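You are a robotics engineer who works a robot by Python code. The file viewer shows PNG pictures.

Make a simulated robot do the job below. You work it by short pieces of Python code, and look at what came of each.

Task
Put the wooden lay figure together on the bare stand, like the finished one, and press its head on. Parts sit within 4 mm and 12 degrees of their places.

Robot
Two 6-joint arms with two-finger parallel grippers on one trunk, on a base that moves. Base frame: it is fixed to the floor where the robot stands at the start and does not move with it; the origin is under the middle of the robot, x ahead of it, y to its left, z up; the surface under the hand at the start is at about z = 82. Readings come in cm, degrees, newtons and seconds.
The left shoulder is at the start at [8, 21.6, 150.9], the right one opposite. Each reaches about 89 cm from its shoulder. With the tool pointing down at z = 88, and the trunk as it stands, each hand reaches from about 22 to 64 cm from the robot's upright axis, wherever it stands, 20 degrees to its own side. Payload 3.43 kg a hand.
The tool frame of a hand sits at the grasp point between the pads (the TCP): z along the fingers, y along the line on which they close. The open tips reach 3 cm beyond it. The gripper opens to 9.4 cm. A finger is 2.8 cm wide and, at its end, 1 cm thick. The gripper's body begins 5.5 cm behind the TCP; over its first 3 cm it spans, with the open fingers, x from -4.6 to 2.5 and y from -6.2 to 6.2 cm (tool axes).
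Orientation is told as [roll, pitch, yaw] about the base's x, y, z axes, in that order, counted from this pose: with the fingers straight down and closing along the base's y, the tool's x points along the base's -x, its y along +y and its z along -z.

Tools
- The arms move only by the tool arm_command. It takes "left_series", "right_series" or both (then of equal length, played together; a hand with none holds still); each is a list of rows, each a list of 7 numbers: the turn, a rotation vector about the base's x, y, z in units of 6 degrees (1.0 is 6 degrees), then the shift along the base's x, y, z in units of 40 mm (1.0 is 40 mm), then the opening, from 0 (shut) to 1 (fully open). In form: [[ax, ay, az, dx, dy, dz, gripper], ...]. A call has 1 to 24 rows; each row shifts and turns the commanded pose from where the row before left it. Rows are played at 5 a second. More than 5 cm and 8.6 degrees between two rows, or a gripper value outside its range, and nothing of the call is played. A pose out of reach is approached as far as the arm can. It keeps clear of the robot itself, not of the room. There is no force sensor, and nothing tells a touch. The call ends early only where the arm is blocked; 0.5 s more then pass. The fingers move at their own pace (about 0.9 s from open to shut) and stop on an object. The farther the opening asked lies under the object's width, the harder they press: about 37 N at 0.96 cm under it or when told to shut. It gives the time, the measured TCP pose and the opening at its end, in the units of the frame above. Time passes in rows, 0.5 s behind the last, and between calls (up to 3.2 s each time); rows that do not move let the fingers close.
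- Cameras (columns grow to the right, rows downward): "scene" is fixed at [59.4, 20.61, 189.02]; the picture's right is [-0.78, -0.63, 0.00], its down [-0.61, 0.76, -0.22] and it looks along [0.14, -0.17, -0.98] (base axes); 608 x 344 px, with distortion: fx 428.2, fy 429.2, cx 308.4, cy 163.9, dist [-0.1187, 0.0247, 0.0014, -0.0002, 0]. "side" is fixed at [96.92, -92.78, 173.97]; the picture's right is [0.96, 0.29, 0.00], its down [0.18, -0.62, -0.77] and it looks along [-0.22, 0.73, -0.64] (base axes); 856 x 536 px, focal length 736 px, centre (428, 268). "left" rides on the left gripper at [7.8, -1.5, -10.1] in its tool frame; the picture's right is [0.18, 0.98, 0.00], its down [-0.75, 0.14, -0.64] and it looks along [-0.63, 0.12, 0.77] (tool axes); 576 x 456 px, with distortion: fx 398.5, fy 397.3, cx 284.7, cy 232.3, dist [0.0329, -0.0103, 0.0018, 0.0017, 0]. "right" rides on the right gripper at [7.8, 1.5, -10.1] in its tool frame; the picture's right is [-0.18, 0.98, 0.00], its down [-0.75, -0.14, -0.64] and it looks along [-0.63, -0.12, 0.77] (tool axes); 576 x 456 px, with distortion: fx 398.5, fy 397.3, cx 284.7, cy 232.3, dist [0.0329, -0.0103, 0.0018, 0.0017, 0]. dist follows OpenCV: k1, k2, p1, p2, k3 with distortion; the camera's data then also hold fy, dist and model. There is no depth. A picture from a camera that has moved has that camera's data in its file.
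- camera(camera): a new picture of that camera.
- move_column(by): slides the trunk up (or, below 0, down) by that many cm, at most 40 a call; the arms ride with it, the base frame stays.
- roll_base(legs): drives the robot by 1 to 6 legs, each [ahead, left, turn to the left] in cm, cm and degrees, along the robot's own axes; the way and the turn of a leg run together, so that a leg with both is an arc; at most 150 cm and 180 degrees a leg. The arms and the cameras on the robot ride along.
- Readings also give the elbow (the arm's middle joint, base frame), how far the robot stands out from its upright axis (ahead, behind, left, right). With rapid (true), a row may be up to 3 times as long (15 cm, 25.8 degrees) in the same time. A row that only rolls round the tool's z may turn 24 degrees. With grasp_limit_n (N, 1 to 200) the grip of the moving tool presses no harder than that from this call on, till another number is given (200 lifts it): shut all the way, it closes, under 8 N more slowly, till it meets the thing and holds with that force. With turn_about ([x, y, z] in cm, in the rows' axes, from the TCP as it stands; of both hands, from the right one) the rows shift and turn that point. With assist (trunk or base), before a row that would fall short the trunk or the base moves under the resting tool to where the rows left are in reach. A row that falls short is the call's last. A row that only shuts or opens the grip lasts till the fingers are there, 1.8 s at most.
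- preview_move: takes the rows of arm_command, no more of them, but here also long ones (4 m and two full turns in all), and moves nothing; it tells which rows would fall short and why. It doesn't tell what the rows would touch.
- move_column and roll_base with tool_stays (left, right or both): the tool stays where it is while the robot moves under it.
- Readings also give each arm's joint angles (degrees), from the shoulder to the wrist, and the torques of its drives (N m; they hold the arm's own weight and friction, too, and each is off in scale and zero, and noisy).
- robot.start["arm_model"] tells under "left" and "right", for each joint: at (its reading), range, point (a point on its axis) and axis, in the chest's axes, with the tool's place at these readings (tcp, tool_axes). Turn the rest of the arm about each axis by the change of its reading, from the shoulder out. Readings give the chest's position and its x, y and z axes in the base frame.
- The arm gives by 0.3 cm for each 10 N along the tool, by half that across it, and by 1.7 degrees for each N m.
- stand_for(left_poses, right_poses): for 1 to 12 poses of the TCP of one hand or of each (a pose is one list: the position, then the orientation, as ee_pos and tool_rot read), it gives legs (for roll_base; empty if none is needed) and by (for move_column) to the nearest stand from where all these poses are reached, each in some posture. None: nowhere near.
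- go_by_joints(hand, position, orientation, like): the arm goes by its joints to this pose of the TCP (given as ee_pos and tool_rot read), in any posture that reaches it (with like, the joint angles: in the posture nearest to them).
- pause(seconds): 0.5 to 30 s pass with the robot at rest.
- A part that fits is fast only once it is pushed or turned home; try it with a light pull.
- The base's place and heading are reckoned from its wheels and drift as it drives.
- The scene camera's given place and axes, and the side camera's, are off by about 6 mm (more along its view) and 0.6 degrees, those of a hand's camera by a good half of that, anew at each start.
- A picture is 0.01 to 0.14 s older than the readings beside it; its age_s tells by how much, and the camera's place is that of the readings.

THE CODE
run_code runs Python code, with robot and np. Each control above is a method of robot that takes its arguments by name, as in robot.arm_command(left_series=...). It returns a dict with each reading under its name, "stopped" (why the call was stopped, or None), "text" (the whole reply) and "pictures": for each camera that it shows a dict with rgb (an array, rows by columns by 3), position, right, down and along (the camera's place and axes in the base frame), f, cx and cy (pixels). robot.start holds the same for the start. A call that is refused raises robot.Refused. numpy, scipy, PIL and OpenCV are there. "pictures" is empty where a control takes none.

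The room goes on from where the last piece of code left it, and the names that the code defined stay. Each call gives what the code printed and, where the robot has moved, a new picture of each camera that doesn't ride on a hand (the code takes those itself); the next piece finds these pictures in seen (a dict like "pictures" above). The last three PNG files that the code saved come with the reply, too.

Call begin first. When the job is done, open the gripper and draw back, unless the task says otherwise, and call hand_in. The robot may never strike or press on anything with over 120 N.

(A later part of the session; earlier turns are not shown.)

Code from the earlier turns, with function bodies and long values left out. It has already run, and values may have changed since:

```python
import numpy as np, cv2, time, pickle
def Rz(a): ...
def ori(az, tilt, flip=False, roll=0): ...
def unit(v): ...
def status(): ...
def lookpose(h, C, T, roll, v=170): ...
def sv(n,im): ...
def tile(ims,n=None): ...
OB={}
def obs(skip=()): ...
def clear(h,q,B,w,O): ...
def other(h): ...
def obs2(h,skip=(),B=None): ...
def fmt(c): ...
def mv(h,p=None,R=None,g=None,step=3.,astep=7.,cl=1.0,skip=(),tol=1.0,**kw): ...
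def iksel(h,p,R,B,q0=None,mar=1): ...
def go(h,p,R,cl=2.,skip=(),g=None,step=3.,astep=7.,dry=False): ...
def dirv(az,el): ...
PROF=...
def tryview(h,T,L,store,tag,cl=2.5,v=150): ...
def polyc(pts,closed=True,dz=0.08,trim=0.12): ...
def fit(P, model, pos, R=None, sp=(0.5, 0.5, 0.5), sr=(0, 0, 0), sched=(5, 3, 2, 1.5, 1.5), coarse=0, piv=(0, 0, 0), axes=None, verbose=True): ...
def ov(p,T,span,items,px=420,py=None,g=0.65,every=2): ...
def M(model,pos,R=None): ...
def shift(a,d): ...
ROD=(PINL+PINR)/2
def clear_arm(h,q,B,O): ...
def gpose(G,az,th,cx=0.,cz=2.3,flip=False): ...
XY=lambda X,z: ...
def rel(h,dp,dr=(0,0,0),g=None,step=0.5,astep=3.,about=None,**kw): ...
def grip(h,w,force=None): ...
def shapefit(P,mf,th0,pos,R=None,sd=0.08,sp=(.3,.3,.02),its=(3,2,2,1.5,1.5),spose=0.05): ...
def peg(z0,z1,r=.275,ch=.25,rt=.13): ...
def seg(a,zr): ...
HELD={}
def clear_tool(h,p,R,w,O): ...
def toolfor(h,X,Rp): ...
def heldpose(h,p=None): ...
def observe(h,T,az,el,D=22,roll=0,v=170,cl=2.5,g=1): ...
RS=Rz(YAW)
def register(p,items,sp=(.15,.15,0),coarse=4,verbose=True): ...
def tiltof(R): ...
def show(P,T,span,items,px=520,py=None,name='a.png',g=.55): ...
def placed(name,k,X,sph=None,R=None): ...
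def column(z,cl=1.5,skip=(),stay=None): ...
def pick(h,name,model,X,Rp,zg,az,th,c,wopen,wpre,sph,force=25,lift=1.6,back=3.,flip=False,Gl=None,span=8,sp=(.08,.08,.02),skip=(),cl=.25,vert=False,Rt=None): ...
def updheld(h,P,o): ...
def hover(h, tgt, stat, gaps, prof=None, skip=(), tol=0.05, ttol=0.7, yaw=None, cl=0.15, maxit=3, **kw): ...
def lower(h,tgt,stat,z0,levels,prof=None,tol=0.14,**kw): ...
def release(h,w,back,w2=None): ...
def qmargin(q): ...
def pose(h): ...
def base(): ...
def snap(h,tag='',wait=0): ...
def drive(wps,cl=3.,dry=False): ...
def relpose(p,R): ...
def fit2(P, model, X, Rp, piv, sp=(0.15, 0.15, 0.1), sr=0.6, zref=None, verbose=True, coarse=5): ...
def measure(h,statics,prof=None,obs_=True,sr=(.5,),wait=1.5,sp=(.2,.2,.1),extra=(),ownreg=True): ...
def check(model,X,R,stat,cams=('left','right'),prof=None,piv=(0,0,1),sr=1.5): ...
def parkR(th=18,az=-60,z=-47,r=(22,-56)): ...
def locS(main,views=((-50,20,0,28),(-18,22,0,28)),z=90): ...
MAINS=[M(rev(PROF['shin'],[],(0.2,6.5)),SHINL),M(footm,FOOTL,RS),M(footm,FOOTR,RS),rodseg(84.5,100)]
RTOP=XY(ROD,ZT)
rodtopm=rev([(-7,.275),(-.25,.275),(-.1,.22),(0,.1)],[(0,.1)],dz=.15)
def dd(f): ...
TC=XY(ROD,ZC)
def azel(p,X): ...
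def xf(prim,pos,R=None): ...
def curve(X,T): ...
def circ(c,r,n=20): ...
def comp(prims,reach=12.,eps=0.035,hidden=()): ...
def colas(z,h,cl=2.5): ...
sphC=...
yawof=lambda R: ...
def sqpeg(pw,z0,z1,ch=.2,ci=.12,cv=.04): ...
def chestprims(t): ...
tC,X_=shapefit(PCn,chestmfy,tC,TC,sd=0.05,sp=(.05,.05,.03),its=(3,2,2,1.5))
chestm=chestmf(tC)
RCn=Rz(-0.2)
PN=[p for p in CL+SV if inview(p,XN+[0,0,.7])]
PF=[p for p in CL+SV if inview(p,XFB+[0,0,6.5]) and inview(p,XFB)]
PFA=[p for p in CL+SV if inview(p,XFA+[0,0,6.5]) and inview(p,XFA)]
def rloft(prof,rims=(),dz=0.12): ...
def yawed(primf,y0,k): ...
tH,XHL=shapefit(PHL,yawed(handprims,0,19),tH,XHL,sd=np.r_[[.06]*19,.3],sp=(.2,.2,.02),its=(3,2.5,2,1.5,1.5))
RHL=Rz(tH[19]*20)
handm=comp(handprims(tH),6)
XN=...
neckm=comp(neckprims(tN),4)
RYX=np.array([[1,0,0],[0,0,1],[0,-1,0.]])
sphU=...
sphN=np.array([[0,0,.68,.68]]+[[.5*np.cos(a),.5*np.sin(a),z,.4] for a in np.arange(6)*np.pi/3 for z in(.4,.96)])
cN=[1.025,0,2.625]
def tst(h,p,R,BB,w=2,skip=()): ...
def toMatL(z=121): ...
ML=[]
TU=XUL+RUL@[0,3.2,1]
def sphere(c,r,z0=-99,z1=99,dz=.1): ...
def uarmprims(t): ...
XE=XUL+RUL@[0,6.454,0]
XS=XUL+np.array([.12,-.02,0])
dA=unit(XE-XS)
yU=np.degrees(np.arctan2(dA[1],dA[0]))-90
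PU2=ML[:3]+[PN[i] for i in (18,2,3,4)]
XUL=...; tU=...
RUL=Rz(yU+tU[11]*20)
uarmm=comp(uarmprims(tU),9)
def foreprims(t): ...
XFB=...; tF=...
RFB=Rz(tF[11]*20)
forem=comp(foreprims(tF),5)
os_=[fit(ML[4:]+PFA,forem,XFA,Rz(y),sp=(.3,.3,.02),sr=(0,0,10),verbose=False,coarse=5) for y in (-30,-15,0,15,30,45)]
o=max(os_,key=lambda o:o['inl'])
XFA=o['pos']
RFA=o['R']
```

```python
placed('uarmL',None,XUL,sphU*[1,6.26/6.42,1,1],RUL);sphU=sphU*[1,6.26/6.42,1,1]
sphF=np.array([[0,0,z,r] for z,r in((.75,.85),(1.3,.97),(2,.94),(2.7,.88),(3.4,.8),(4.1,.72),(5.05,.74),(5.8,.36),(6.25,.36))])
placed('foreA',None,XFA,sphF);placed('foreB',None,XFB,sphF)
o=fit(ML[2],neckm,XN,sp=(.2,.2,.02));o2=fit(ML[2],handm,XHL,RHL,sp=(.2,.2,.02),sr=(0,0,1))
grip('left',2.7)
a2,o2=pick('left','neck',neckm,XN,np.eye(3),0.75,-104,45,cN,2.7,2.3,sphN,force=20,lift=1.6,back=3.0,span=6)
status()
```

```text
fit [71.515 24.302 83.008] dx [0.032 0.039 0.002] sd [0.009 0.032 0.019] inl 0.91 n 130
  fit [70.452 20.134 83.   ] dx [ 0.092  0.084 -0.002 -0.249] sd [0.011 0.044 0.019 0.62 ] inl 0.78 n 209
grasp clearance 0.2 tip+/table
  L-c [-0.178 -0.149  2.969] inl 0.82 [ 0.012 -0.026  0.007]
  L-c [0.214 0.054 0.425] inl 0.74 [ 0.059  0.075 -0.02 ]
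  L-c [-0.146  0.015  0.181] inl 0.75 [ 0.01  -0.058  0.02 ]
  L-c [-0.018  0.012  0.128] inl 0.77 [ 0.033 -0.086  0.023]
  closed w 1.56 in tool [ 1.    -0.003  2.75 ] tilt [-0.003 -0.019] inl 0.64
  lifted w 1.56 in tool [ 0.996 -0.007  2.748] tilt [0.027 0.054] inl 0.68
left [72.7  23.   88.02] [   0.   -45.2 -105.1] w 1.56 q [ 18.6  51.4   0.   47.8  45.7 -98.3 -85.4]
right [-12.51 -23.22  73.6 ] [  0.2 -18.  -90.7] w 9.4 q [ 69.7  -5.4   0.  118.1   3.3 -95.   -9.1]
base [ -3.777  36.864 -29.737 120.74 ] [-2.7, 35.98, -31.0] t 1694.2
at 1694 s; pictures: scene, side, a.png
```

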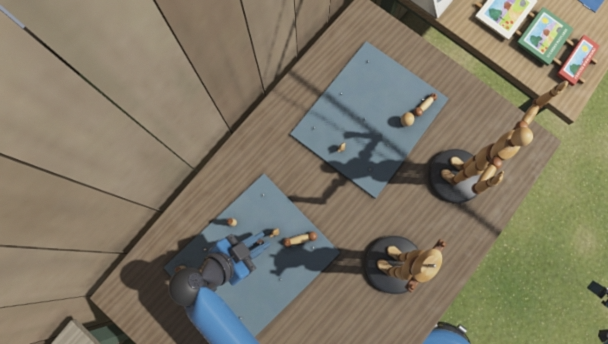

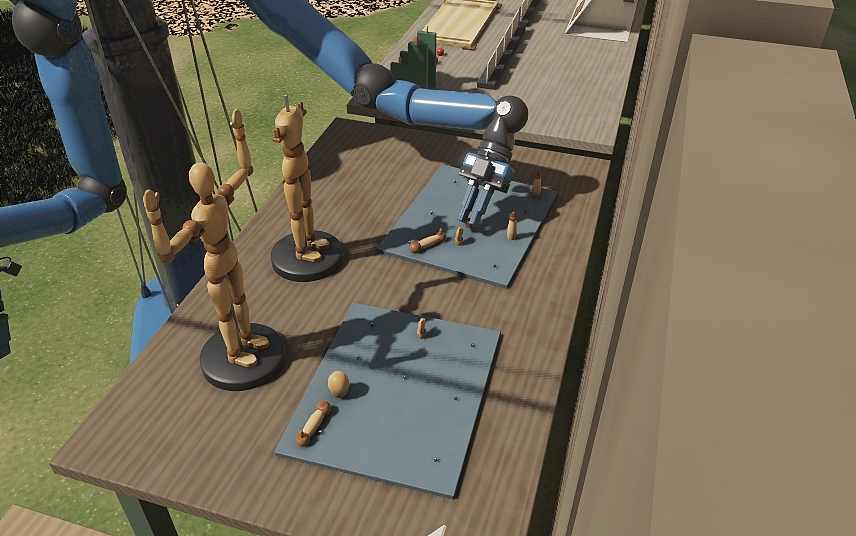

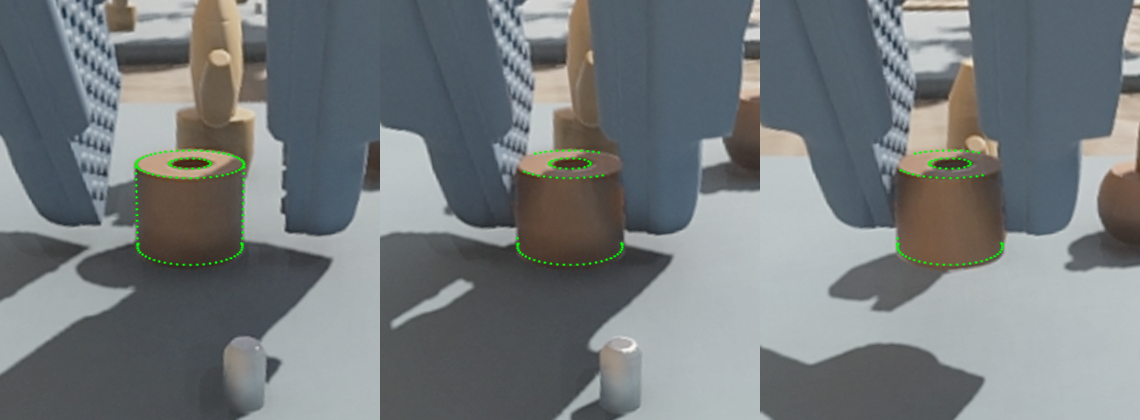

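```python
def fromMatL(az=-70,th=45):
    p,R=pose('left');mv('left',p+[0,0,2]-R[:,2]*4,cl=0.1,step=1.2)
    go('left',[66,30,99],ori(az,th),cl=2.5);column(150.4,cl=3)
fromMatL();status()
observe('right',RTOP+[0,0,.5],15,-15,22,cl=2)
H=HELD['left'];PROF['neck']=[(0,.837),(1.36,.837)]
STAT=[M(rodtopm,RTOP),M(chestm,TC,RCn)]
p,R=toolfor('left',RTOP+[0,0,2.0],Rz(-75+104))
print(go('left',p,R,cl=1.2))
P,o=measure('left',STAT,PROF['neck'])
print(o['pos']-RTOP,tiltof(o['R']))
show(P,RTOP+[0,0,0],12,[M(H['model'],o['pos'],o['R'])]+STAT,px=600)
status()
```

```text
left [ 66.9   27.84 128.74] [  0.  -45.  -71.2] w 1.56 q [  20.1   34.3    0.   102.8   39.9 -106.2  -38.1]
right [-12.57 -23.34 103.25] [  0.2 -18.  -90.7] w 9.4 q [ 69.8  -5.4   0.  118.3   3.3 -95.3  -9.2]
base [ -3.718  36.935 -29.737 150.25 ] [-2.7, 35.98, -31.0] t 1702.1
(array([-0.036, -0.09 , -0.142]), array([ 0.037, -0.014,  0.39 ]))
  reg left [-0.116 -0.013  0.   ] sd [0.008 0.01  0.   ] inl 0.72 n 115
  reg right [0.018 0.036 0.   ] sd [0.008 0.007 0.   ] inl 0.56 n 342
  view left [0.012 0.009 0.041] inl 0.73 n 84
  view right [-0.163  0.016  0.055] inl 0.62 n 95
[-0.008  0.034  1.867] [-0.007 -0.047]
left [ 43.16   7.43 122.36] [  0.2 -45.2 -76. ] w 1.57 q [-19.2  15.7   0.  120.9  18.  -94.1 -17.6]
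right [ 33.96   3.85 116.81] [-32.7 -70.8  48.4] w 9.4 q [  2.7 -13.4   0.  125.3  55.1 -60.2 -63. ]
base [ -3.748  36.924 -29.737 150.24 ] [-2.7, 35.98, -31.0] t 1712.1
at 1712 s; pictures: scene, side, a.png
```

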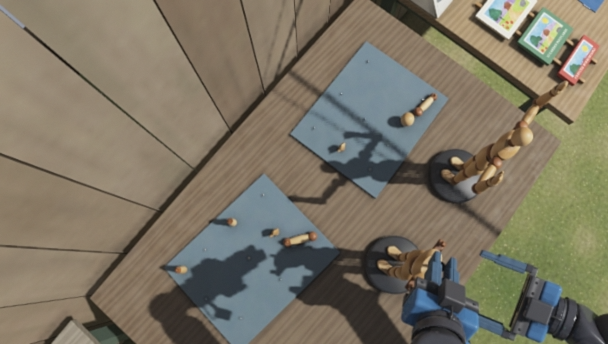

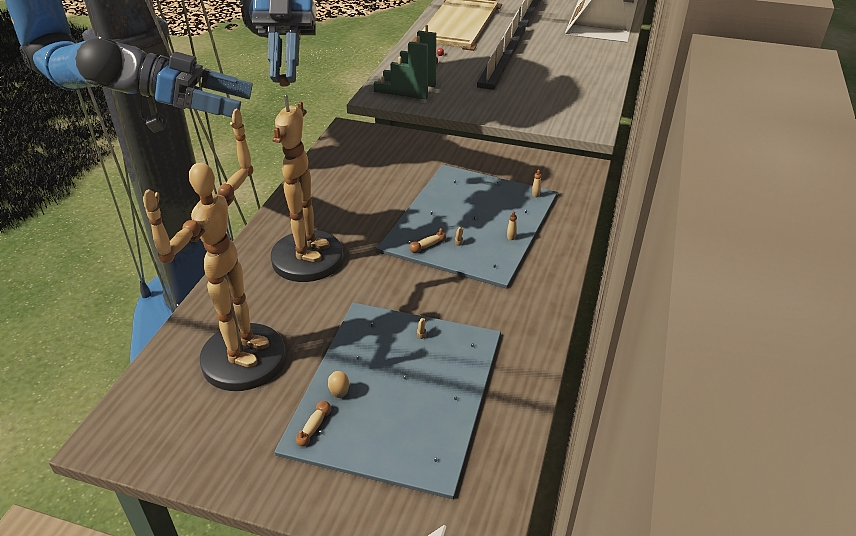

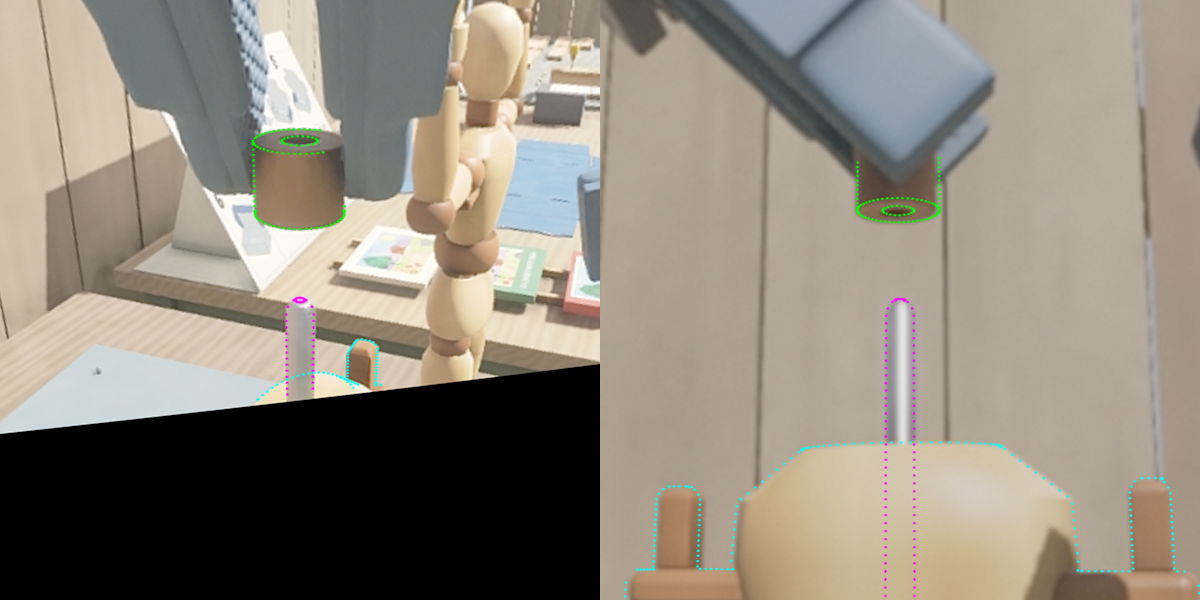

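```python
rodup=lambda z0:M(lambda C:seg(rodtopm(C),(z0-117.2,1)),RTOP)
STAT=[rodup(114.5)]
P,o=hover('left',RTOP,STAT,[0.8,0.3],PROF['neck'],skip=('rod',),sr=(.3,))
show(P,RTOP+[0,0,0.3],5,[M(H['model'],o['pos'],o['R'])]+STAT,px=600)
```

```text
reg left [-0.078 -0.014  0.   ] sd [0.011 0.016 0.   ] inl 0.51 n 47
  reg right [0.04  0.101 0.   ] sd [0.014 0.028 0.   ] inl 0.87 n 47
  view left [0.009 0.009 0.019] inl 0.72 n 80
  view right [-0.184 -0.058  0.021] inl 0.64 n 94
offset [0.014 0.071 1.905] tilt [-0.015 -0.027] yaw err 0.0
  reg left [-0.106 -0.059  0.   ] sd [0.01  0.015 0.   ] inl 0.52 n 52
  reg right [0.043 0.116 0.   ] sd [0.014 0.029 0.   ] inl 0.87 n 47
  view left [-0.003  0.006  0.005] inl 0.72 n 97
  view right [-0.094 -0.03  -0.012] inl 0.65 n 94
offset [-0.093  0.135  0.868] tilt [-0.034 -0.042] yaw err 0.0
  reg left [-0.07   0.005  0.   ] sd [0.01 0.15 0.  ] inl 0.56 n 32
  reg right [ 0.04  -0.051  0.   ] sd [0.014 0.023 0.   ] inl 0.89 n 47
  view left [0.006 0.01  0.018] inl 0.92 n 85
  view right [ 0.054  0.021 -0.006] inl 0.55 n 93
offset [-0.051  0.102  0.201] tilt [0.02  0.014] yaw err 0.0
  reg left [-0.027 -0.055  0.   ] sd [0.01  0.018 0.   ] inl 0.57 n 44
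  reg right [0.048 0.078 0.   ] sd [0.013 0.023 0.   ] inl 0.98 n 47
  view left [-0.002 -0.002  0.028] inl 0.80 n 87
  view right [-0.044 -0.01  -0.012] inl 0.56 n 94
offset [-0.075  0.096  0.386] tilt [-0.01  -0.018] yaw err 0.0
  reg left [-0.078  0.021  0.   ] sd [0.01  0.016 0.   ] inl 0.54 n 46
  reg right [ 0.048 -0.089  0.   ] sd [0.013 0.024 0.   ] inl 0.89 n 47
  view left [0.003 0.002 0.024] inl 0.90 n 87
  view right [ 0.038  0.102 -0.009] inl 0.59 n 95
offset [-0.001 -0.089  0.299] tilt [ 0.001 -0.006] yaw err 0.0
  reg left [-0.018 -0.048  0.   ] sd [0.01  0.021 0.   ] inl 0.57 n 37
  reg right [0.047 0.077 0.   ] sd [0.013 0.023 0.   ] inl 0.98 n 47
  view left [ 0.    -0.042  0.023] inl 0.79 n 85
  view right [ 0.068 -0.048  0.008] inl 0.62 n 95
offset [ 0.005 -0.072  0.338] tilt [ 0.012 -0.007] yaw err 0.0
at 1728 s; pictures: scene, side, a.png
```

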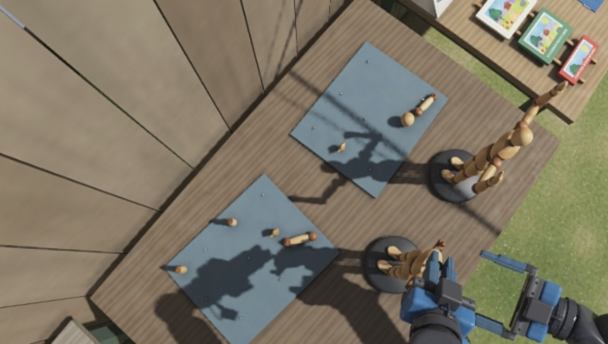

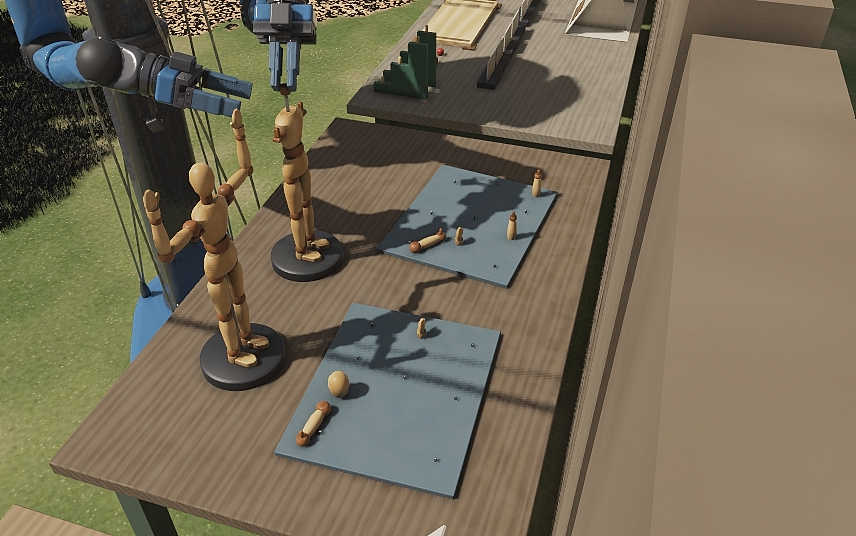

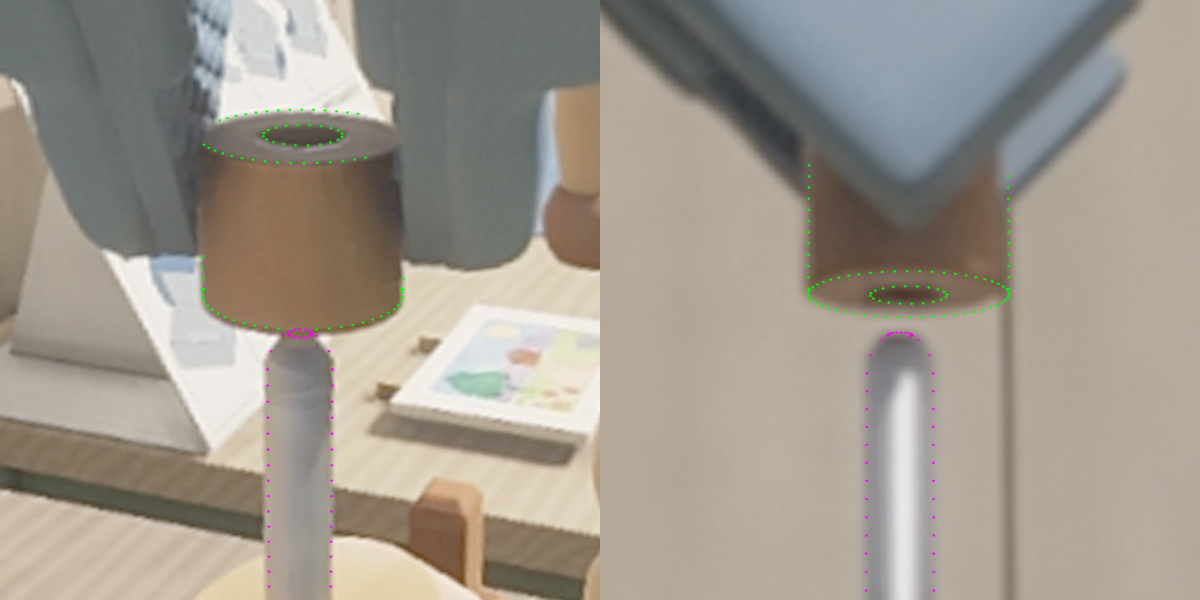

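```python
ZN=TC[2]+tC[13];TN=XY(ROD,ZN);print(ZN)
rel('left',[0,0.04,-0.15],step=.15)
STATC=[M(chestm,TC,RCn),rodup(116.0)]
P,o,ok=lower('left',TN,STATC,117.2+.19-ZN,[2.4,1.4,0.5],PROF['neck'],ownreg=False,tol=.2,sr=(.5,))
show(P,TN+[0,0,1],7,[M(H['model'],o['pos'],o['R'])]+STATC,px=600);status()
```

```text
114.24666529181006
  reg right [0.013 0.024 0.   ] sd [0.009 0.007 0.   ] inl 0.63 n 245
  view left [-0.003  0.008  0.043] inl 0.77 n 81
  view right [-0.099  0.043  0.005] inl 0.53 n 94
level 2.4 offset [0.088 0.072 2.342] tilt [ 0.035 -0.047] slip [ 0.072 -0.005 -0.059]
  reg right [0.046 0.005 0.   ] sd [0.009 0.007 0.   ] inl 0.61 n 237
  view left [-0.003  0.007  0.05 ] inl 0.77 n 81
  view right [-0.048  0.009  0.026] inl 0.55 n 94
level 1.4 offset [0.02  0.067 1.428] tilt [ 0.041 -0.072] slip [ 0.034 -0.002 -0.032]
  reg right [0.043 0.002 0.   ] sd [0.009 0.007 0.   ] inl 0.63 n 237
  view left [-0.004  0.004  0.01 ] inl 0.63 n 81
  view right [-0.021  0.047 -0.049] inl 0.49 n 94
level 0.5 offset [ 0.116 -0.028  0.594] tilt [ 0.004 -0.012] slip [0.027 0.004 0.002]
left [ 43.26   7.17 118.24] [  0.2 -45.2 -76. ] w 1.57 q [-19.3  11.6   0.  117.4  17.9 -86.9 -19.8]
right [ 34.03   3.75 116.87] [-32.8 -70.9  48.4] w 9.4 q [  2.7 -13.4   0.  125.3  55.1 -60.2 -63. ]
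base [ -3.758  36.924 -29.737 150.24 ] [-2.7, 35.98, -31.0] t 1737.3
at 1737 s; pictures: scene, side, a.png
```

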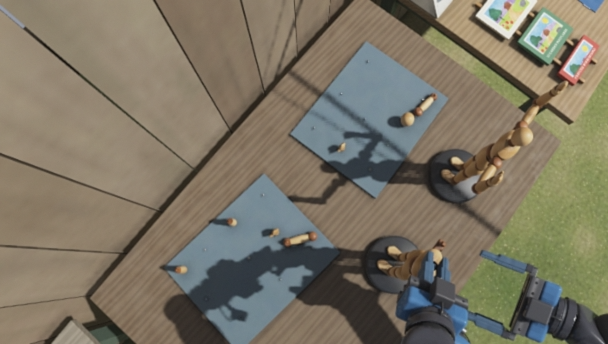

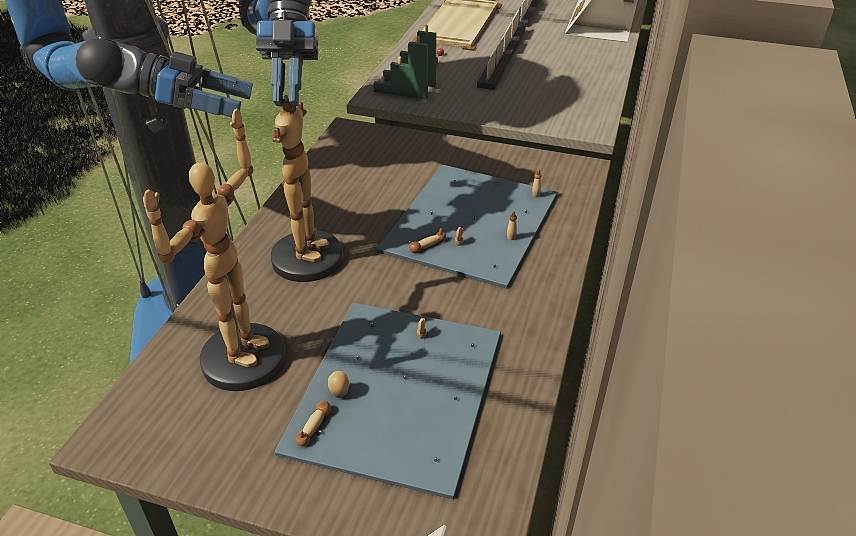

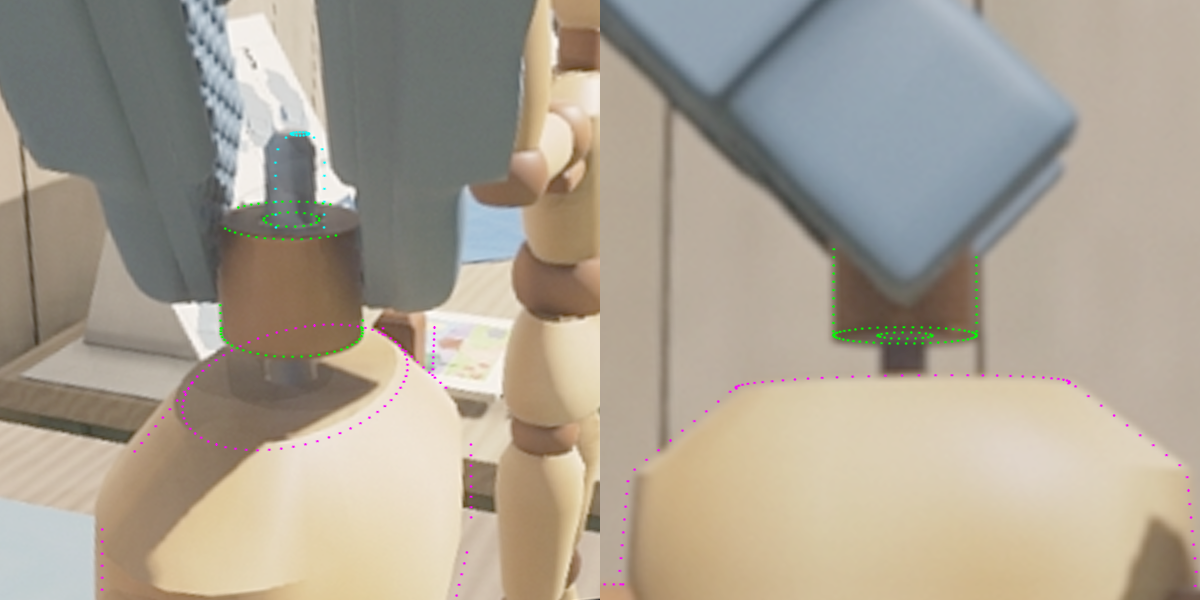

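```python
rel('left',[-0.03,0,-0.5],step=0.15)
R=pose('left')[1];u=-R[:,2]
Hh=release('left',3.0,[u*1.0,u*4.5])
placed('neck',None,TN,sphN)
P,o=check(neckm,TN,np.eye(3),STATC,prof=PROF['neck'])
oc=fit(P,chestm,TC,RCn,sp=(.2,.2,.1),sr=(0,0,1));print(yawof(oc['R']))
show(P,TN+[0,0,0],13,[M(neckm,o['pos'],o['R'])]+STATC,px=600);status()
```

```text
reg left [-0.049 -0.088  0.   ] sd [0.008 0.011 0.   ] inl 0.79 n 151
  reg right [0.049 0.004 0.   ] sd [0.009 0.007 0.   ] inl 0.62 n 264
  view left [0.047 0.015 0.362] inl 0.83 n 131
  view right [ 0.035 -0.046 -0.431] inl 0.43 n 130
placed offset [-0.027 -0.047  0.007] tilt [-0.287 -0.495]
  fit [ 42.835   7.953 108.036] dx [ 0.027 -0.02  -0.004 -1.448] sd [0.009 0.008 0.006 0.22 ] inl 0.72 n 377
-1.648485341759349
left [ 41.93  10.88 121.48] [  0.2 -45.2 -76. ] w 2.96 q [-16.8   9.8   0.  127.1  19.6 -94.9 -19. ]
right [ 34.03   3.75 116.87] [-32.8 -70.9  48.4] w 9.4 q [  2.7 -13.4   0.  125.3  55.1 -60.2 -63. ]
base [ -3.758  36.924 -29.737 150.24 ] [-2.7, 35.98, -31.0] t 1744.4
at 1744 s; pictures: scene, side, a.png
```

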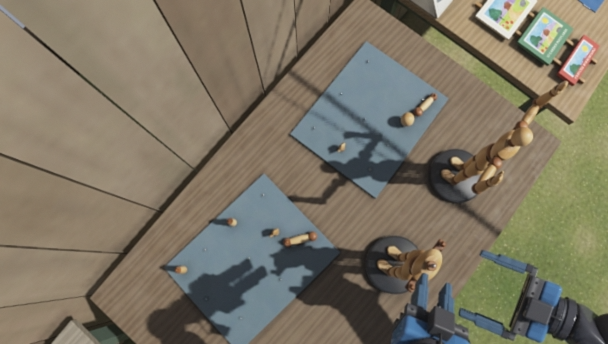

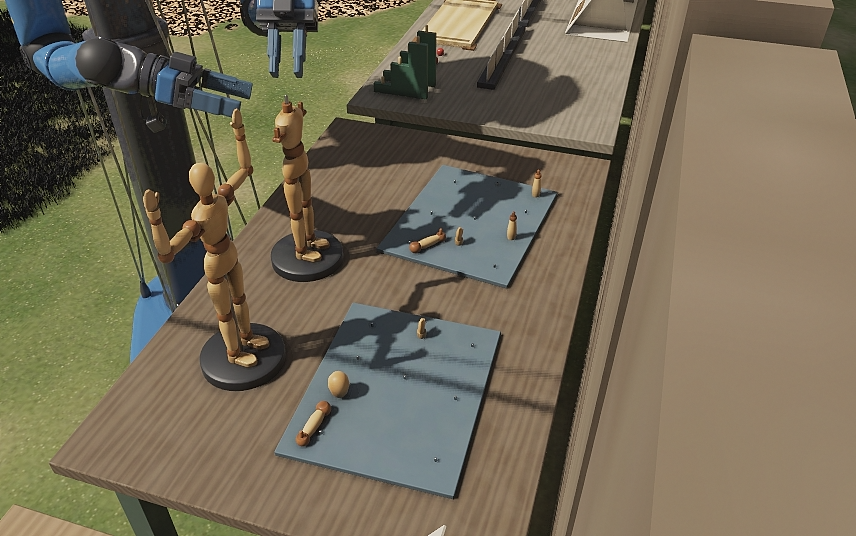

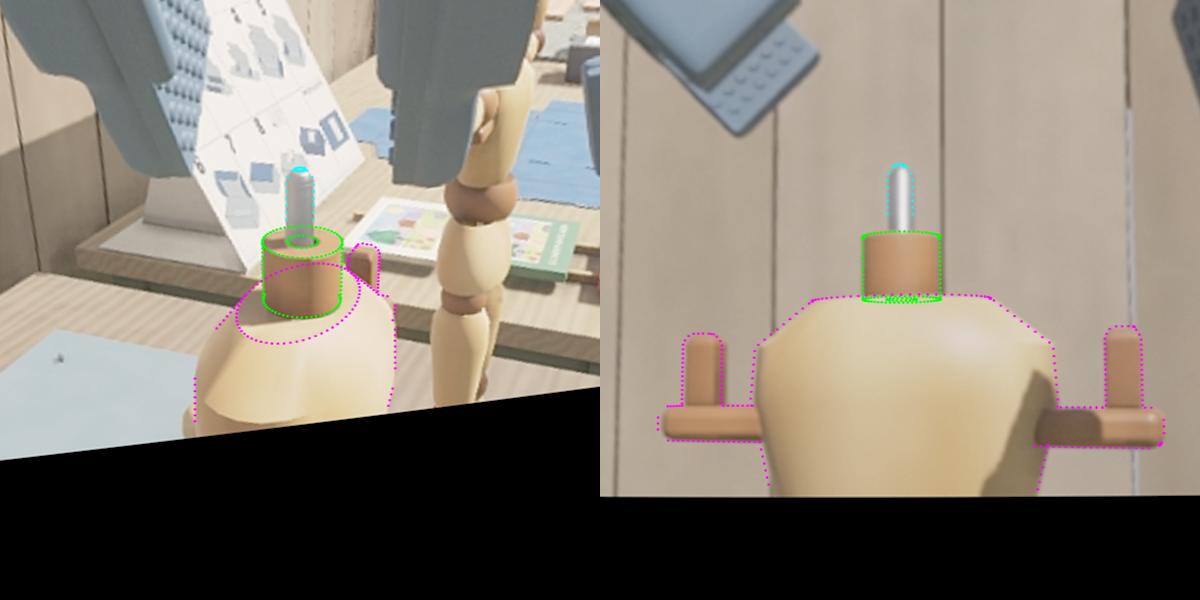

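```python
RCn=Rz(-0.8);placed('chest',None,TC,sphC,RCn)
GU=np.array([0,2.55,.91]);cU=[.655,0,2.61];yU=yawof(RUL);b=base()
p,R=gpose(XUL+RUL@GU,yU-90,30,cU[0],cU[2])
print([fmt(c) for c in sorted(clear_tool('left',p,R,3.0,obs(('uarmL',))))[:5]])
print([tst('left',p,R,list(b[:3])+[z]) for z in (118,120,122,124)])
print([tst('left',p+[0,0,3],R,list(b[:3])+[z]) for z in (118,120,122,124)])
print([tst('left',p-R[:,2]*3,R,list(b[:3])+[z]) for z in (118,120,122,124)])
SL=TC+RCn@[0,tC[19],tC[17]];print(SL)
for dz in (0,2,4):
    p,R=gpose(SL+RCn@GU+[0,0,dz],-90.8,30,cU[0],cU[2]);print(tst('left',p,R,b),fmt(min(clear_tool('left',p,R,3.0,obs()))))
```

```text
['0.2 tip+/table', '0.2 tip-/table', '0.8 tip-/pinsL', '2.4 fin+/handL', '2.5 fin+/table']
[(5, '10.8 elbow/table'), (7, '11.9 elbow/table'), (10, '12.8 fore/foreB'), (13, '12.8 fore/foreB')]
[(1, '11.7 upper/table'), (4, '13.1 upper/table'), (6, '14.3 elbow/table'), (9, '15.5 elbow/table')]
[(2, '12.0 upper/table'), (4, '13.4 elbow/table'), (7, '14.5 elbow/table'), (9, '14.8 fore/foreB')]
[ 42.874  12.691 111.94 ]
(7, '18.8 fore/chest') 1.3 tip+/chest
(4, '19.7 fore/chest') 2.5 tip+/chest
(1, '20.5 fore/chest') 4.0 tip+/chest
at 1744 s; pictures: none, as the robot has not moved
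```

```python
def ccorner(th,back,down):
    s,c=np.sin(np.radians(th)),np.cos(np.radians(th));return [1.4-(back*c+down*s),0,3-(-back*s+down*c)]
for th in (38,42):
    cU=ccorner(th,.1,.71)
    p,R=gpose(XUL+RUL@GU,yU-90,th,cU[0],cU[2])
    print(th,[fmt(c) for c in sorted(clear_tool('left',p,R,3.0,obs(('uarmL',))))[:6]])
    print([tst('left',p,R,list(b[:3])+[z]) for z in (120,122,124)])
    print([tst('left',p+[0,0,3],R,list(b[:3])+[z]) for z in (120,122,124)])
    print([tst('left',p-R[:,2]*3,R,list(b[:3])+[z]) for z in (120,122,124)])
    for dz in (0,2,4):
        p,R=gpose(SL+RCn@GU+[0,0,dz],-90.8,th,cU[0],cU[2]);print(tst('left',p,R,b),fmt(min(clear_tool('left',p,R,3.0,obs()))))
print(OB['pinsL'])
```

```text
38 ['0.2 tip+/table', '0.2 tip-/table', '0.9 tip-/pinsL', '2.0 fin+/handL', '2.2 body/handL', '2.2 fin+/table']
[(9, '10.9 fore/foreB'), (12, '10.9 fore/foreB'), (14, '10.9 fore/foreB')]
[(5, '13.0 elbow/table'), (8, '13.5 fore/foreB'), (10, '13.5 fore/foreB')]
[(6, '12.8 fore/foreB'), (9, '12.8 fore/foreB'), (12, '12.8 fore/foreB')]
(14, '19.5 fore/chest') 1.3 tip+/chest
(11, '20.6 fore/chest') 2.5 tip+/chest
(8, '21.4 fore/chest') 3.9 tip+/chest
42 ['0.2 tip+/table', '0.2 tip-/table', '1.0 tip-/pinsL', '1.5 fin+/handL', '1.8 body/handL', '2.1 fin+/table']
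[(10, '9.9 fore/foreB'), (13, '9.9 fore/foreB'), (8, '9.9 fore/foreB')]
[(6, '12.5 fore/foreB'), (8, '12.5 fore/foreB'), (11, '12.5 fore/foreB')]
[(7, '11.8 fore/foreB'), (10, '11.8 fore/foreB'), (9, '11.8 fore/foreB')]
(18, '19.8 fore/chest') 1.4 tip+/chest
(15, '21.0 fore/chest') 2.6 tip+/chest
(12, '21.9 fore/chest') 3.9 tip+/chest
[[62.33 28.11 83.4   0.25]
 [71.55 28.97 83.4   0.25]
 [60.97 17.18 83.4   0.25]
 [64.7  28.8  83.4   0.25]
 [81.3  34.25 83.4   0.25]]
at 1744 s; pictures: none, as the robot has not moved
```

```python
R=pose('left')[1];rel('left',-R[:,2]*2,step=1.5)
print(parkR())
toMatL(123)
cU=ccorner(38,.1,.71)
def uarmM(t): return comp(uarmprims(t)+[curve(*polyc([(-.36,-.36,0),(.36,-.36,0),(.36,.36,0),(-.36,.36,0)]))],9)
uarmm=uarmM(tU)
grip('left',3.1)
a2,o2=pick('left','uarmL',uarmm,XUL,RUL,None,yU-90,38,cU,3.1,2.7,sphU,force=30,lift=1.5,back=3.5,span=7,Gl=GU)
status()
```

```text
(array([ 0.168, -0.124,  0.01 ]), array([-0.2  , -0.191, -0.195]))
grasp clearance 0.2 tip+/table
  L-c [ 0.027 -0.13   3.512] inl 0.64 [-0.016 -0.051  0.02 ]
  L-c [0.043 0.021 0.551] inl 0.57 [-0.048 -0.048  0.025]
  L-c [ 0.013 -0.024 -0.019] inl 0.66 [-0.047 -0.018  0.014]
  closed w 1.75 in tool [ 0.852 -0.017  2.457] tilt [-0.365 -0.611] inl 0.53
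  lifted w 1.75 in tool [ 0.839 -0.019  2.446] tilt [-0.4   -0.601] inl 0.66
left [65.52 15.51 87.75] [  -0.3  -38.1 -128.8] w 1.75 q [   7.7   53.6    0.    41.8   37.7 -103.9  -99. ]
right [-12.38 -23.36  75.6 ] [  0.  -18.1 -91. ] w 9.4 q [ 69.1  -5.7   0.  117.7   2.8 -94.   -8.3]
base [ -3.749  36.954 -29.737 123.19 ] [-2.7, 35.98, -31.0] t 1779.0
at 1779 s; pictures: scene, side, a.png
```

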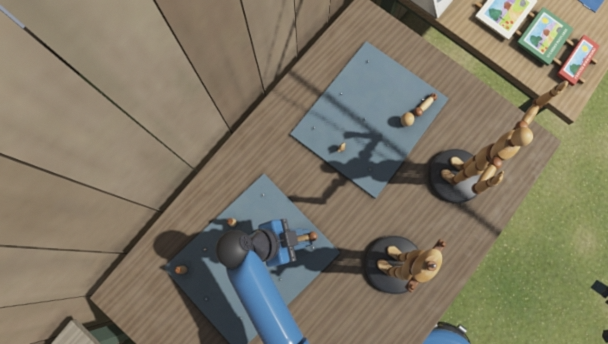

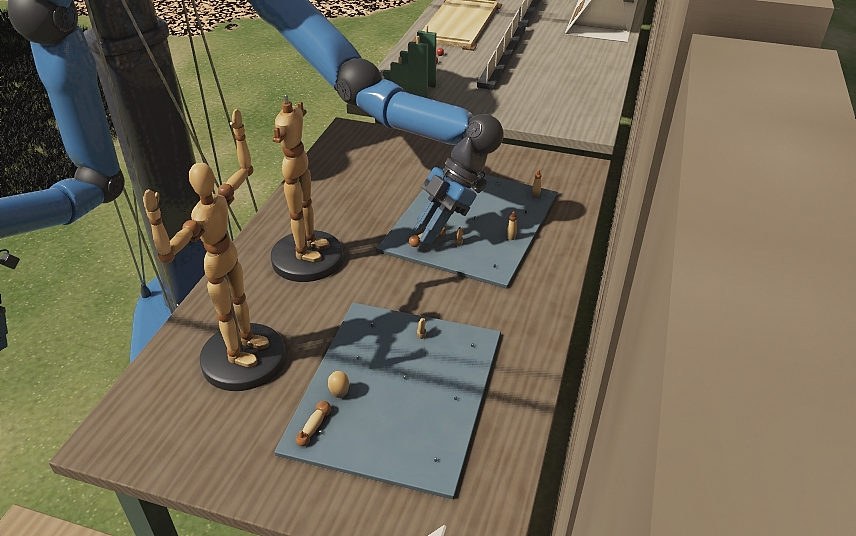

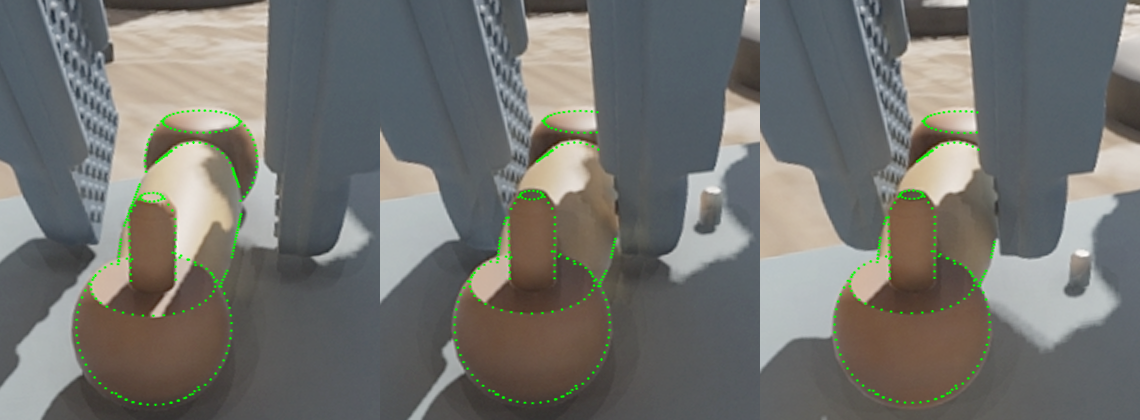

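```python
p,R=pose('left');print(mv('left',p+[0,0,2.5],cl=0.5,step=1.0))
print(go('left',[66,30,96],ori(-85,38),cl=2.5));column(150.4,cl=3)
H=HELD['left']
def upperprims(): return chestprims(tC)+[xf(rloft([(0,.837),(1.36,.837)],[(1.36,.837)]),[0,0,tC[13]]),xf(rloft([(0,.275),(1.33,.275),(1.52,.19),(1.6,.09)],[],.1),[0,0,tC[13]+1.36])]
upperm=comp(upperprims())
observe('right',SL+[0,1.5,2],8,-8,23,cl=2)
p,R=toolfor('left',SL+[0,0,4.0],RS)
print(go('left',p,R,cl=1.2))
STAT=[M(upperm,TC,RCn)]
P,o=measure('left',STAT,None,sr=(1.,))
print(o['pos']-SL,tiltof(o['R']),yawof(o['R']))
show(P,SL+[0,1,2],14,[M(H['model'],o['pos'],o['R'])]+STAT,px=700)
status()
```

```text
(array([0.06 , 0.011, 0.17 ]), array([-0.048, -0.062,  0.062]))
(array([-0.144, -0.153, -0.09 ]), array([-0.079, -0.244,  0.091]))
(array([-0.069, -0.023, -0.161]), array([0.083, 0.542, 0.066]))
  reg left [-0.036 -0.069  0.   ] sd [0.013 0.012 0.   ] inl 0.35 n 247
  reg right [ 0.032 -0.074  0.   ] sd [0.008 0.006 0.   ] inl 0.72 n 316
  view left [ 0.007 -0.005 -0.261] inl 0.63 n 208
  view right [-0.095 -0.02  -0.083] inl 0.60 n 315
[-0.069  0.123  3.906] [-0.127  0.747] -0.8277940095878168
left [ 43.63  14.25 119.14] [ -1.8 -38.1 -90.4] w 1.75 q [  -8.    13.9    0.   120.9   31.8 -107.3  -35. ]
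right [ 33.03  11.   114.16] [-23.8 -64.9  32.8] w 9.4 q [-18.6 -20.8   0.  130.9  24.5 -46.8 -35.7]
base [ -3.811  37.033 -29.737 149.86 ] [-2.7, 35.98, -31.0] t 1795.0
at 1795 s; pictures: scene, side, a.png
```

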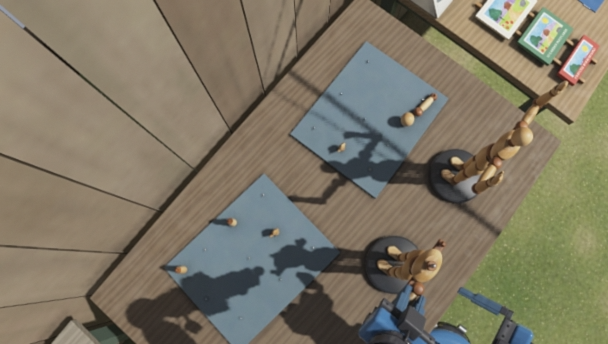

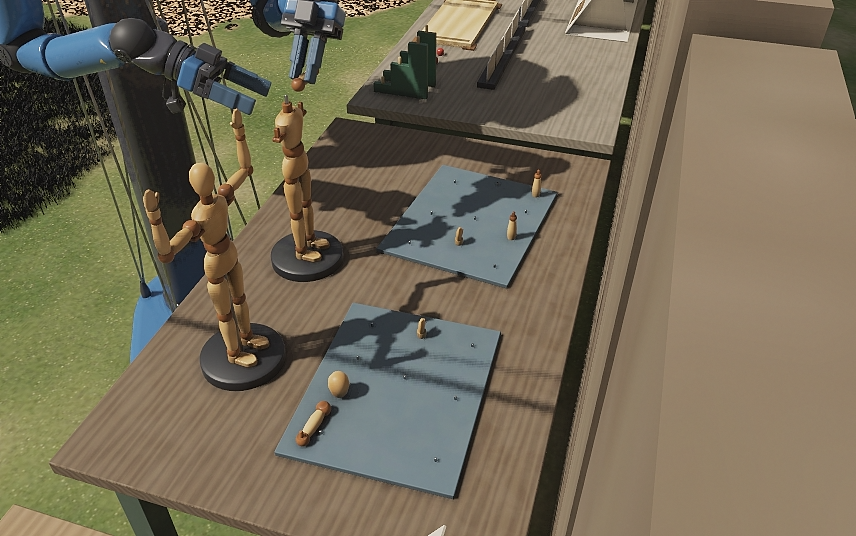

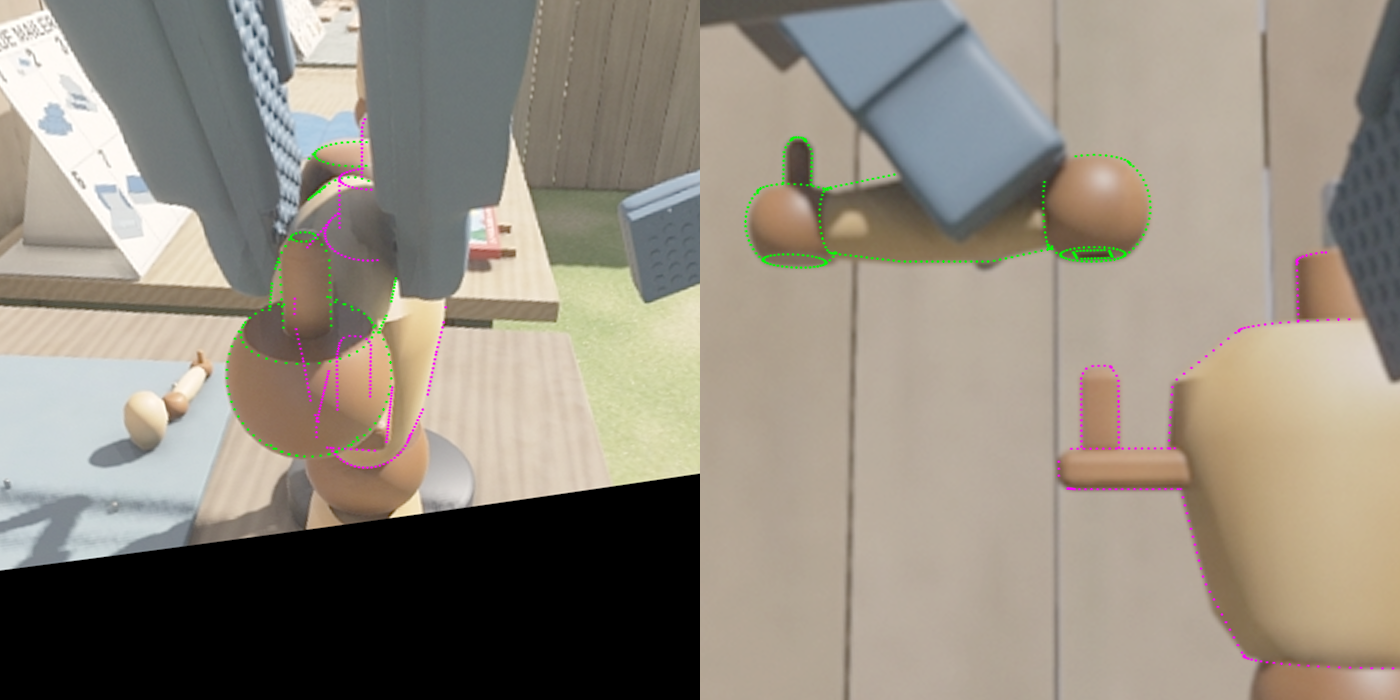

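```python
print(dd(register));print(dd(fit2));print(dd(updheld))
b=base();T=SL+[0,0.3,2.2]
for az in (-45,-35,-25,30,40,50):
    p,R=lookpose('right',T-dirv(az,-6)*23,T,0,170);q=iksel('right',p,R,b)
    print(az,None if q is None else (round(qmargin(q)),fmt(clear('right',q,b,9.4,obs2('right'))),fmt(min(clear_arm('right',q,b,obs())))))
```

```text
np array items 0 [] pos [] float () =>O; unit ('O', 'p') position [] - () =>d; unit np cross d (0, 0, 1.0) () () =>rt; np array rt np cross ('d', 'rt') () d () T =>A; fit p combo ('items', 'O') () ('O', 'sp') A (2.5, 2, 1.5, 1.5) coarse False ('sp', 'axes', 'sched', 'coarse', 'verbose') () =>o; verbose IF print   reg p cam [] o x [] None 3 sd o sd [] None 3 inl %.2f n %d o inl [] o n [] % () p position [] o pos [] O - - p position =>None; o pos [] O - p reg =>None; o RET;
np array piv float () =>('piv', 'X'); ('Rp', 'piv') @ + =>G; np diag 1 np array sp float () 2 ** / () =>Hp; np zeros 3 () =>gp; np eye 3 () max sr 0.001 () 2 ** / =>Hr; np zeros 3 () =>gr; =>per; P FOR =>p; viewaxes p G () =>A; fit p ('model', 'X') Rp (0.2, 0.2, 0) 0 0 sr A piv (2.5, 2, 1.5, 1.5) coarse False ('sp', 'sr', 'axes', 'piv', 'sched', 'coarse', 'verbose') () =>o; per append o () o inl [] 0.4 bool(>) IF 1 25 =>k; (0, 1) FOR =>i; 1 k o sd [] i [] 2 ** i 0 bool(==) IF 0.015 0.035 2 ** + * / =>w; Hp w np outer A None None i [] A None None i [] () * += =>('Hp', 'gp'); w A None None i [] * o x [] i [] * += =>gp; sr 0 bool(>) IF max 1 o sd [] 5 [] 2 ** 0.0225 + / 1 sr 2 ** / - 0 () k / =>w; Hr w np outer A None None 2 [] A None None 2 [] () * += =>('Hr', 'gr'); w A None None 2 [] * o x [] 5 [] * min 3 1 max 0.001 1 o sd [] 5 [] sr / 2 ** - () / () * += =>gr; verbose IF print   view p cam [] o x [] (0, 1, 5) [] inl %.2f n %d o inl [] o n [] % () np linalg solve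 ('Hp', 'gp') () =>dx; Hr (2, 2) [] 10000.0 += =>None; np linalg solve ('Hr', 'gr') () =>dr; rot3 dr () Rp @ =>R; ('model', 'G') dx + R piv @ - R per ('model', 'pos', 'R', 'per') RET; RuntimeError IF per append None ()
P 0 [] =>('p', 'p'); R [] T o pos [] p get reg 0 () + p t [] - @ HELD h [] pos =>None; p R [] T o R [] @ HELD h [] R =>None; RET;
-45 (26, '0.1 wrist/otherarm', '0.8 arm/column')
-35 (27, '2.9 arm/column', '2.9 arm/column')
-25 (21, '4.9 box/otherarm', '6.8 arm/column')
30 (26, '2.5 tip-/chest', '17.7 arm/column')
40 (27, '1.6 tip-/chest', '17.4 fore/fig')
50 (19, '-0.0 tip-/chest', '13.6 fore/fig')
at 1795 s; pictures: none, as the robot has not moved
```

```python
def multi(h,T,views,cl=1.8):
    P=[snap(h,'pl',1.0)];oh=other(h)
    for v in views:
        observe(oh,T,v[0],v[1],v[2],cl=cl);P.append(snap(oh,'pl',1.5))
    return P
def pegonly(side):
    bw,bl,b0,b1,pw,py_,pt=tC[14:21];Pm=chestprims(tC);k=2 if side>0 else 4
    return comp(Pm[k:k+2],hidden=[Pm[0]])
def ballonly():
    Pm=uarmprims(tU);return comp([Pm[0],curve(*polyc([(-.36,-.36,0),(.36,-.36,0),(.36,.36,0),(-.36,.36,0)]))],9,hidden=Pm[1:])
def measU(h,side,views,S):
    P=multi(h,S+[0,.3*side,2.2],views);X,Rp=heldpose(h,P[0])
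    oc=fit(P[1:],upperm,TC,RCn,sp=(.2,.2,.1),sr=(0,0,1.5),verbose=False);print(' chest',oc['pos']-TC,'yaw %.2f'%yawof(oc['R']),'inl %.2f'%oc['inl'])
    pg=[M(pegonly(side),TC,RCn)]
    for p in P[1:]: register(p,[M(lambda C:shift(pg[0]['model']((S-TC)@RCn+C),-(S-TC)@RCn),S,RCn)],coarse=3)
    oa=fit2(P,uarmm,X,Rp,GU,sp=(.2,.2,.1),sr=1.0,verbose=False)
    ob=fit(P[1:],ballonly(),oa['pos'],oa['R'],sp=(.2,.2,.1),sr=(0,0,0),verbose=False)
    print(' ball offset',ob['pos']-S,'sd',ob['sd'][:3],'inl %.2f'%ob['inl'],'| whole',oa['pos']-S,'tilt',tiltof(oa['R']),'yaw %.2f'%yawof(oa['R']))
    show(P[1:],S+[0,0,1.7],5.5,[M(uarmm,ob['pos'],oa['R'])]+pg,px=600)
    return P,ob['pos']-S,oa
rel('left',[0.07,-0.12,-1.4],step=.4)
P,e,oa=measU('left',1,[(-22,-8,24),(40,-8,26)],SL)
```

```text
chest [ 0.065 -0.029 -0.   ] yaw -0.10 inl 0.59
  reg right [0.039 0.014 0.   ] sd [0.013 0.012 0.   ] inl 0.79 n 86
  reg right [ 0.043 -0.11   0.   ] sd [0.015 0.014 0.   ] inl 0.90 n 78
 ball offset [ 0.156 -0.098  2.512] sd [0.023 0.015 0.01 ] inl 0.60 | whole [ 0.081 -0.165  2.539] tilt [-0.696  0.846] yaw -0.85
at 1807 s; pictures: scene, side, a.png
```

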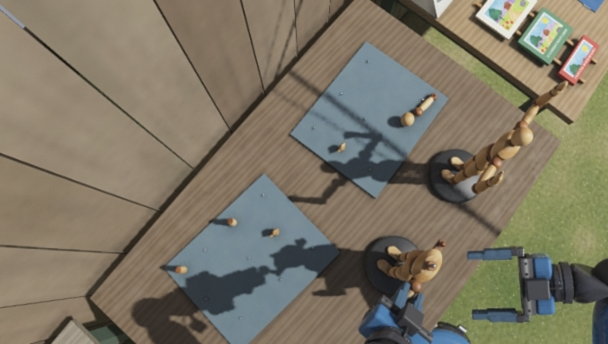

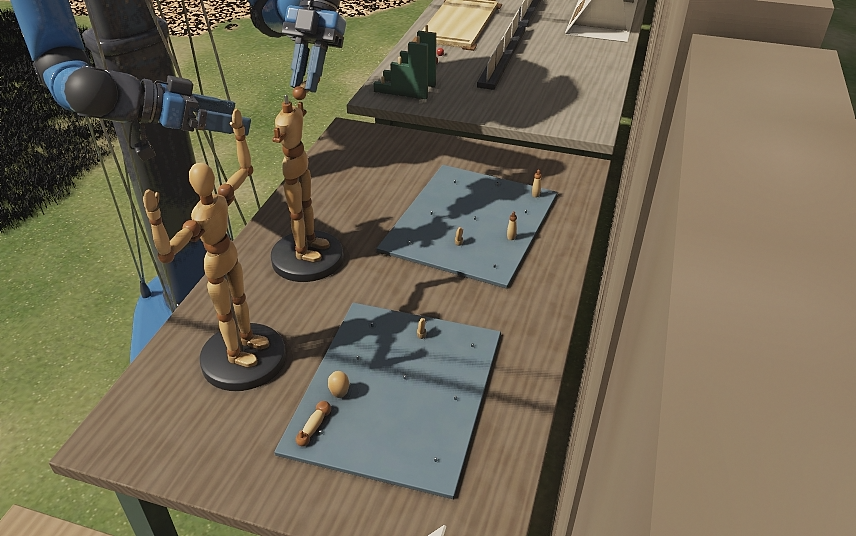

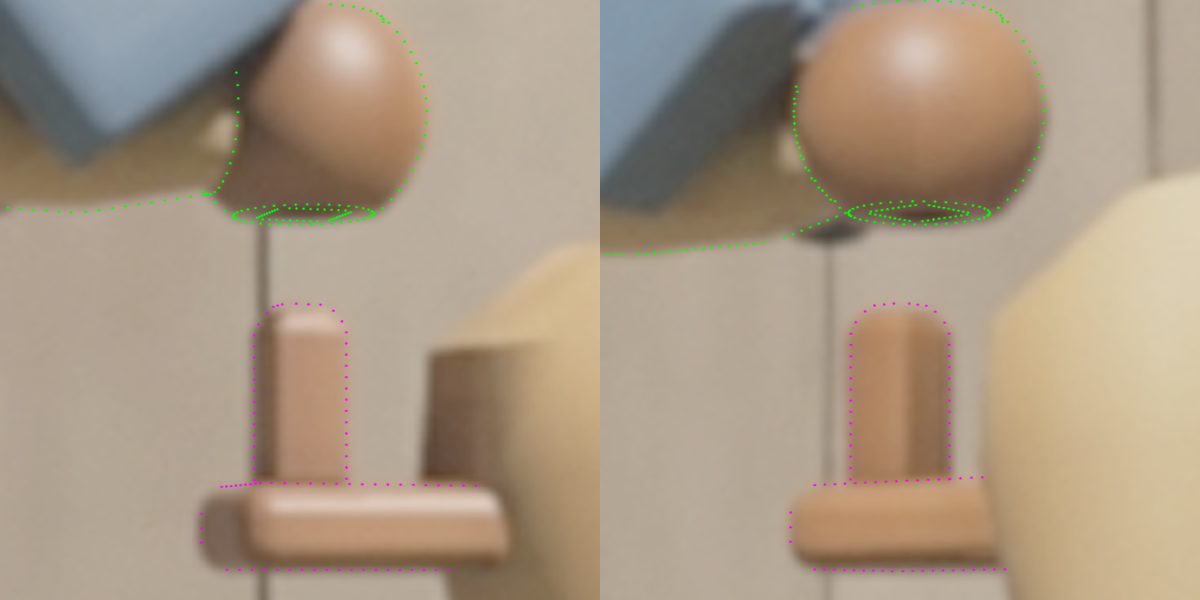

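```python
X,Rp=heldpose('left')
rel('left',[-0.14,0.10,-0.25],(-0.3,0.4,0),about=X,step=.3);rel('left',[0,0,-0.3],step=.3)
P,e,oa=measU('left',1,[(40,-8,26),(-22,-8,24)],SL)
```

```text
chest [0.027 0.064 0.032] yaw -0.08 inl 0.80
  reg right [-0.053 -0.056  0.   ] sd [0.014 0.014 0.   ] inl 0.90 n 78
  reg right [-0.01  -0.008  0.   ] sd [0.013 0.012 0.   ] inl 0.80 n 86
 ball offset [0.02  0.062 2.002] sd [0.022 0.014 0.01 ] inl 0.67 | whole [ 0.013 -0.002  2.036] tilt [-0.613  0.238] yaw -0.85
at 1817 s; pictures: scene, side, a.png
```

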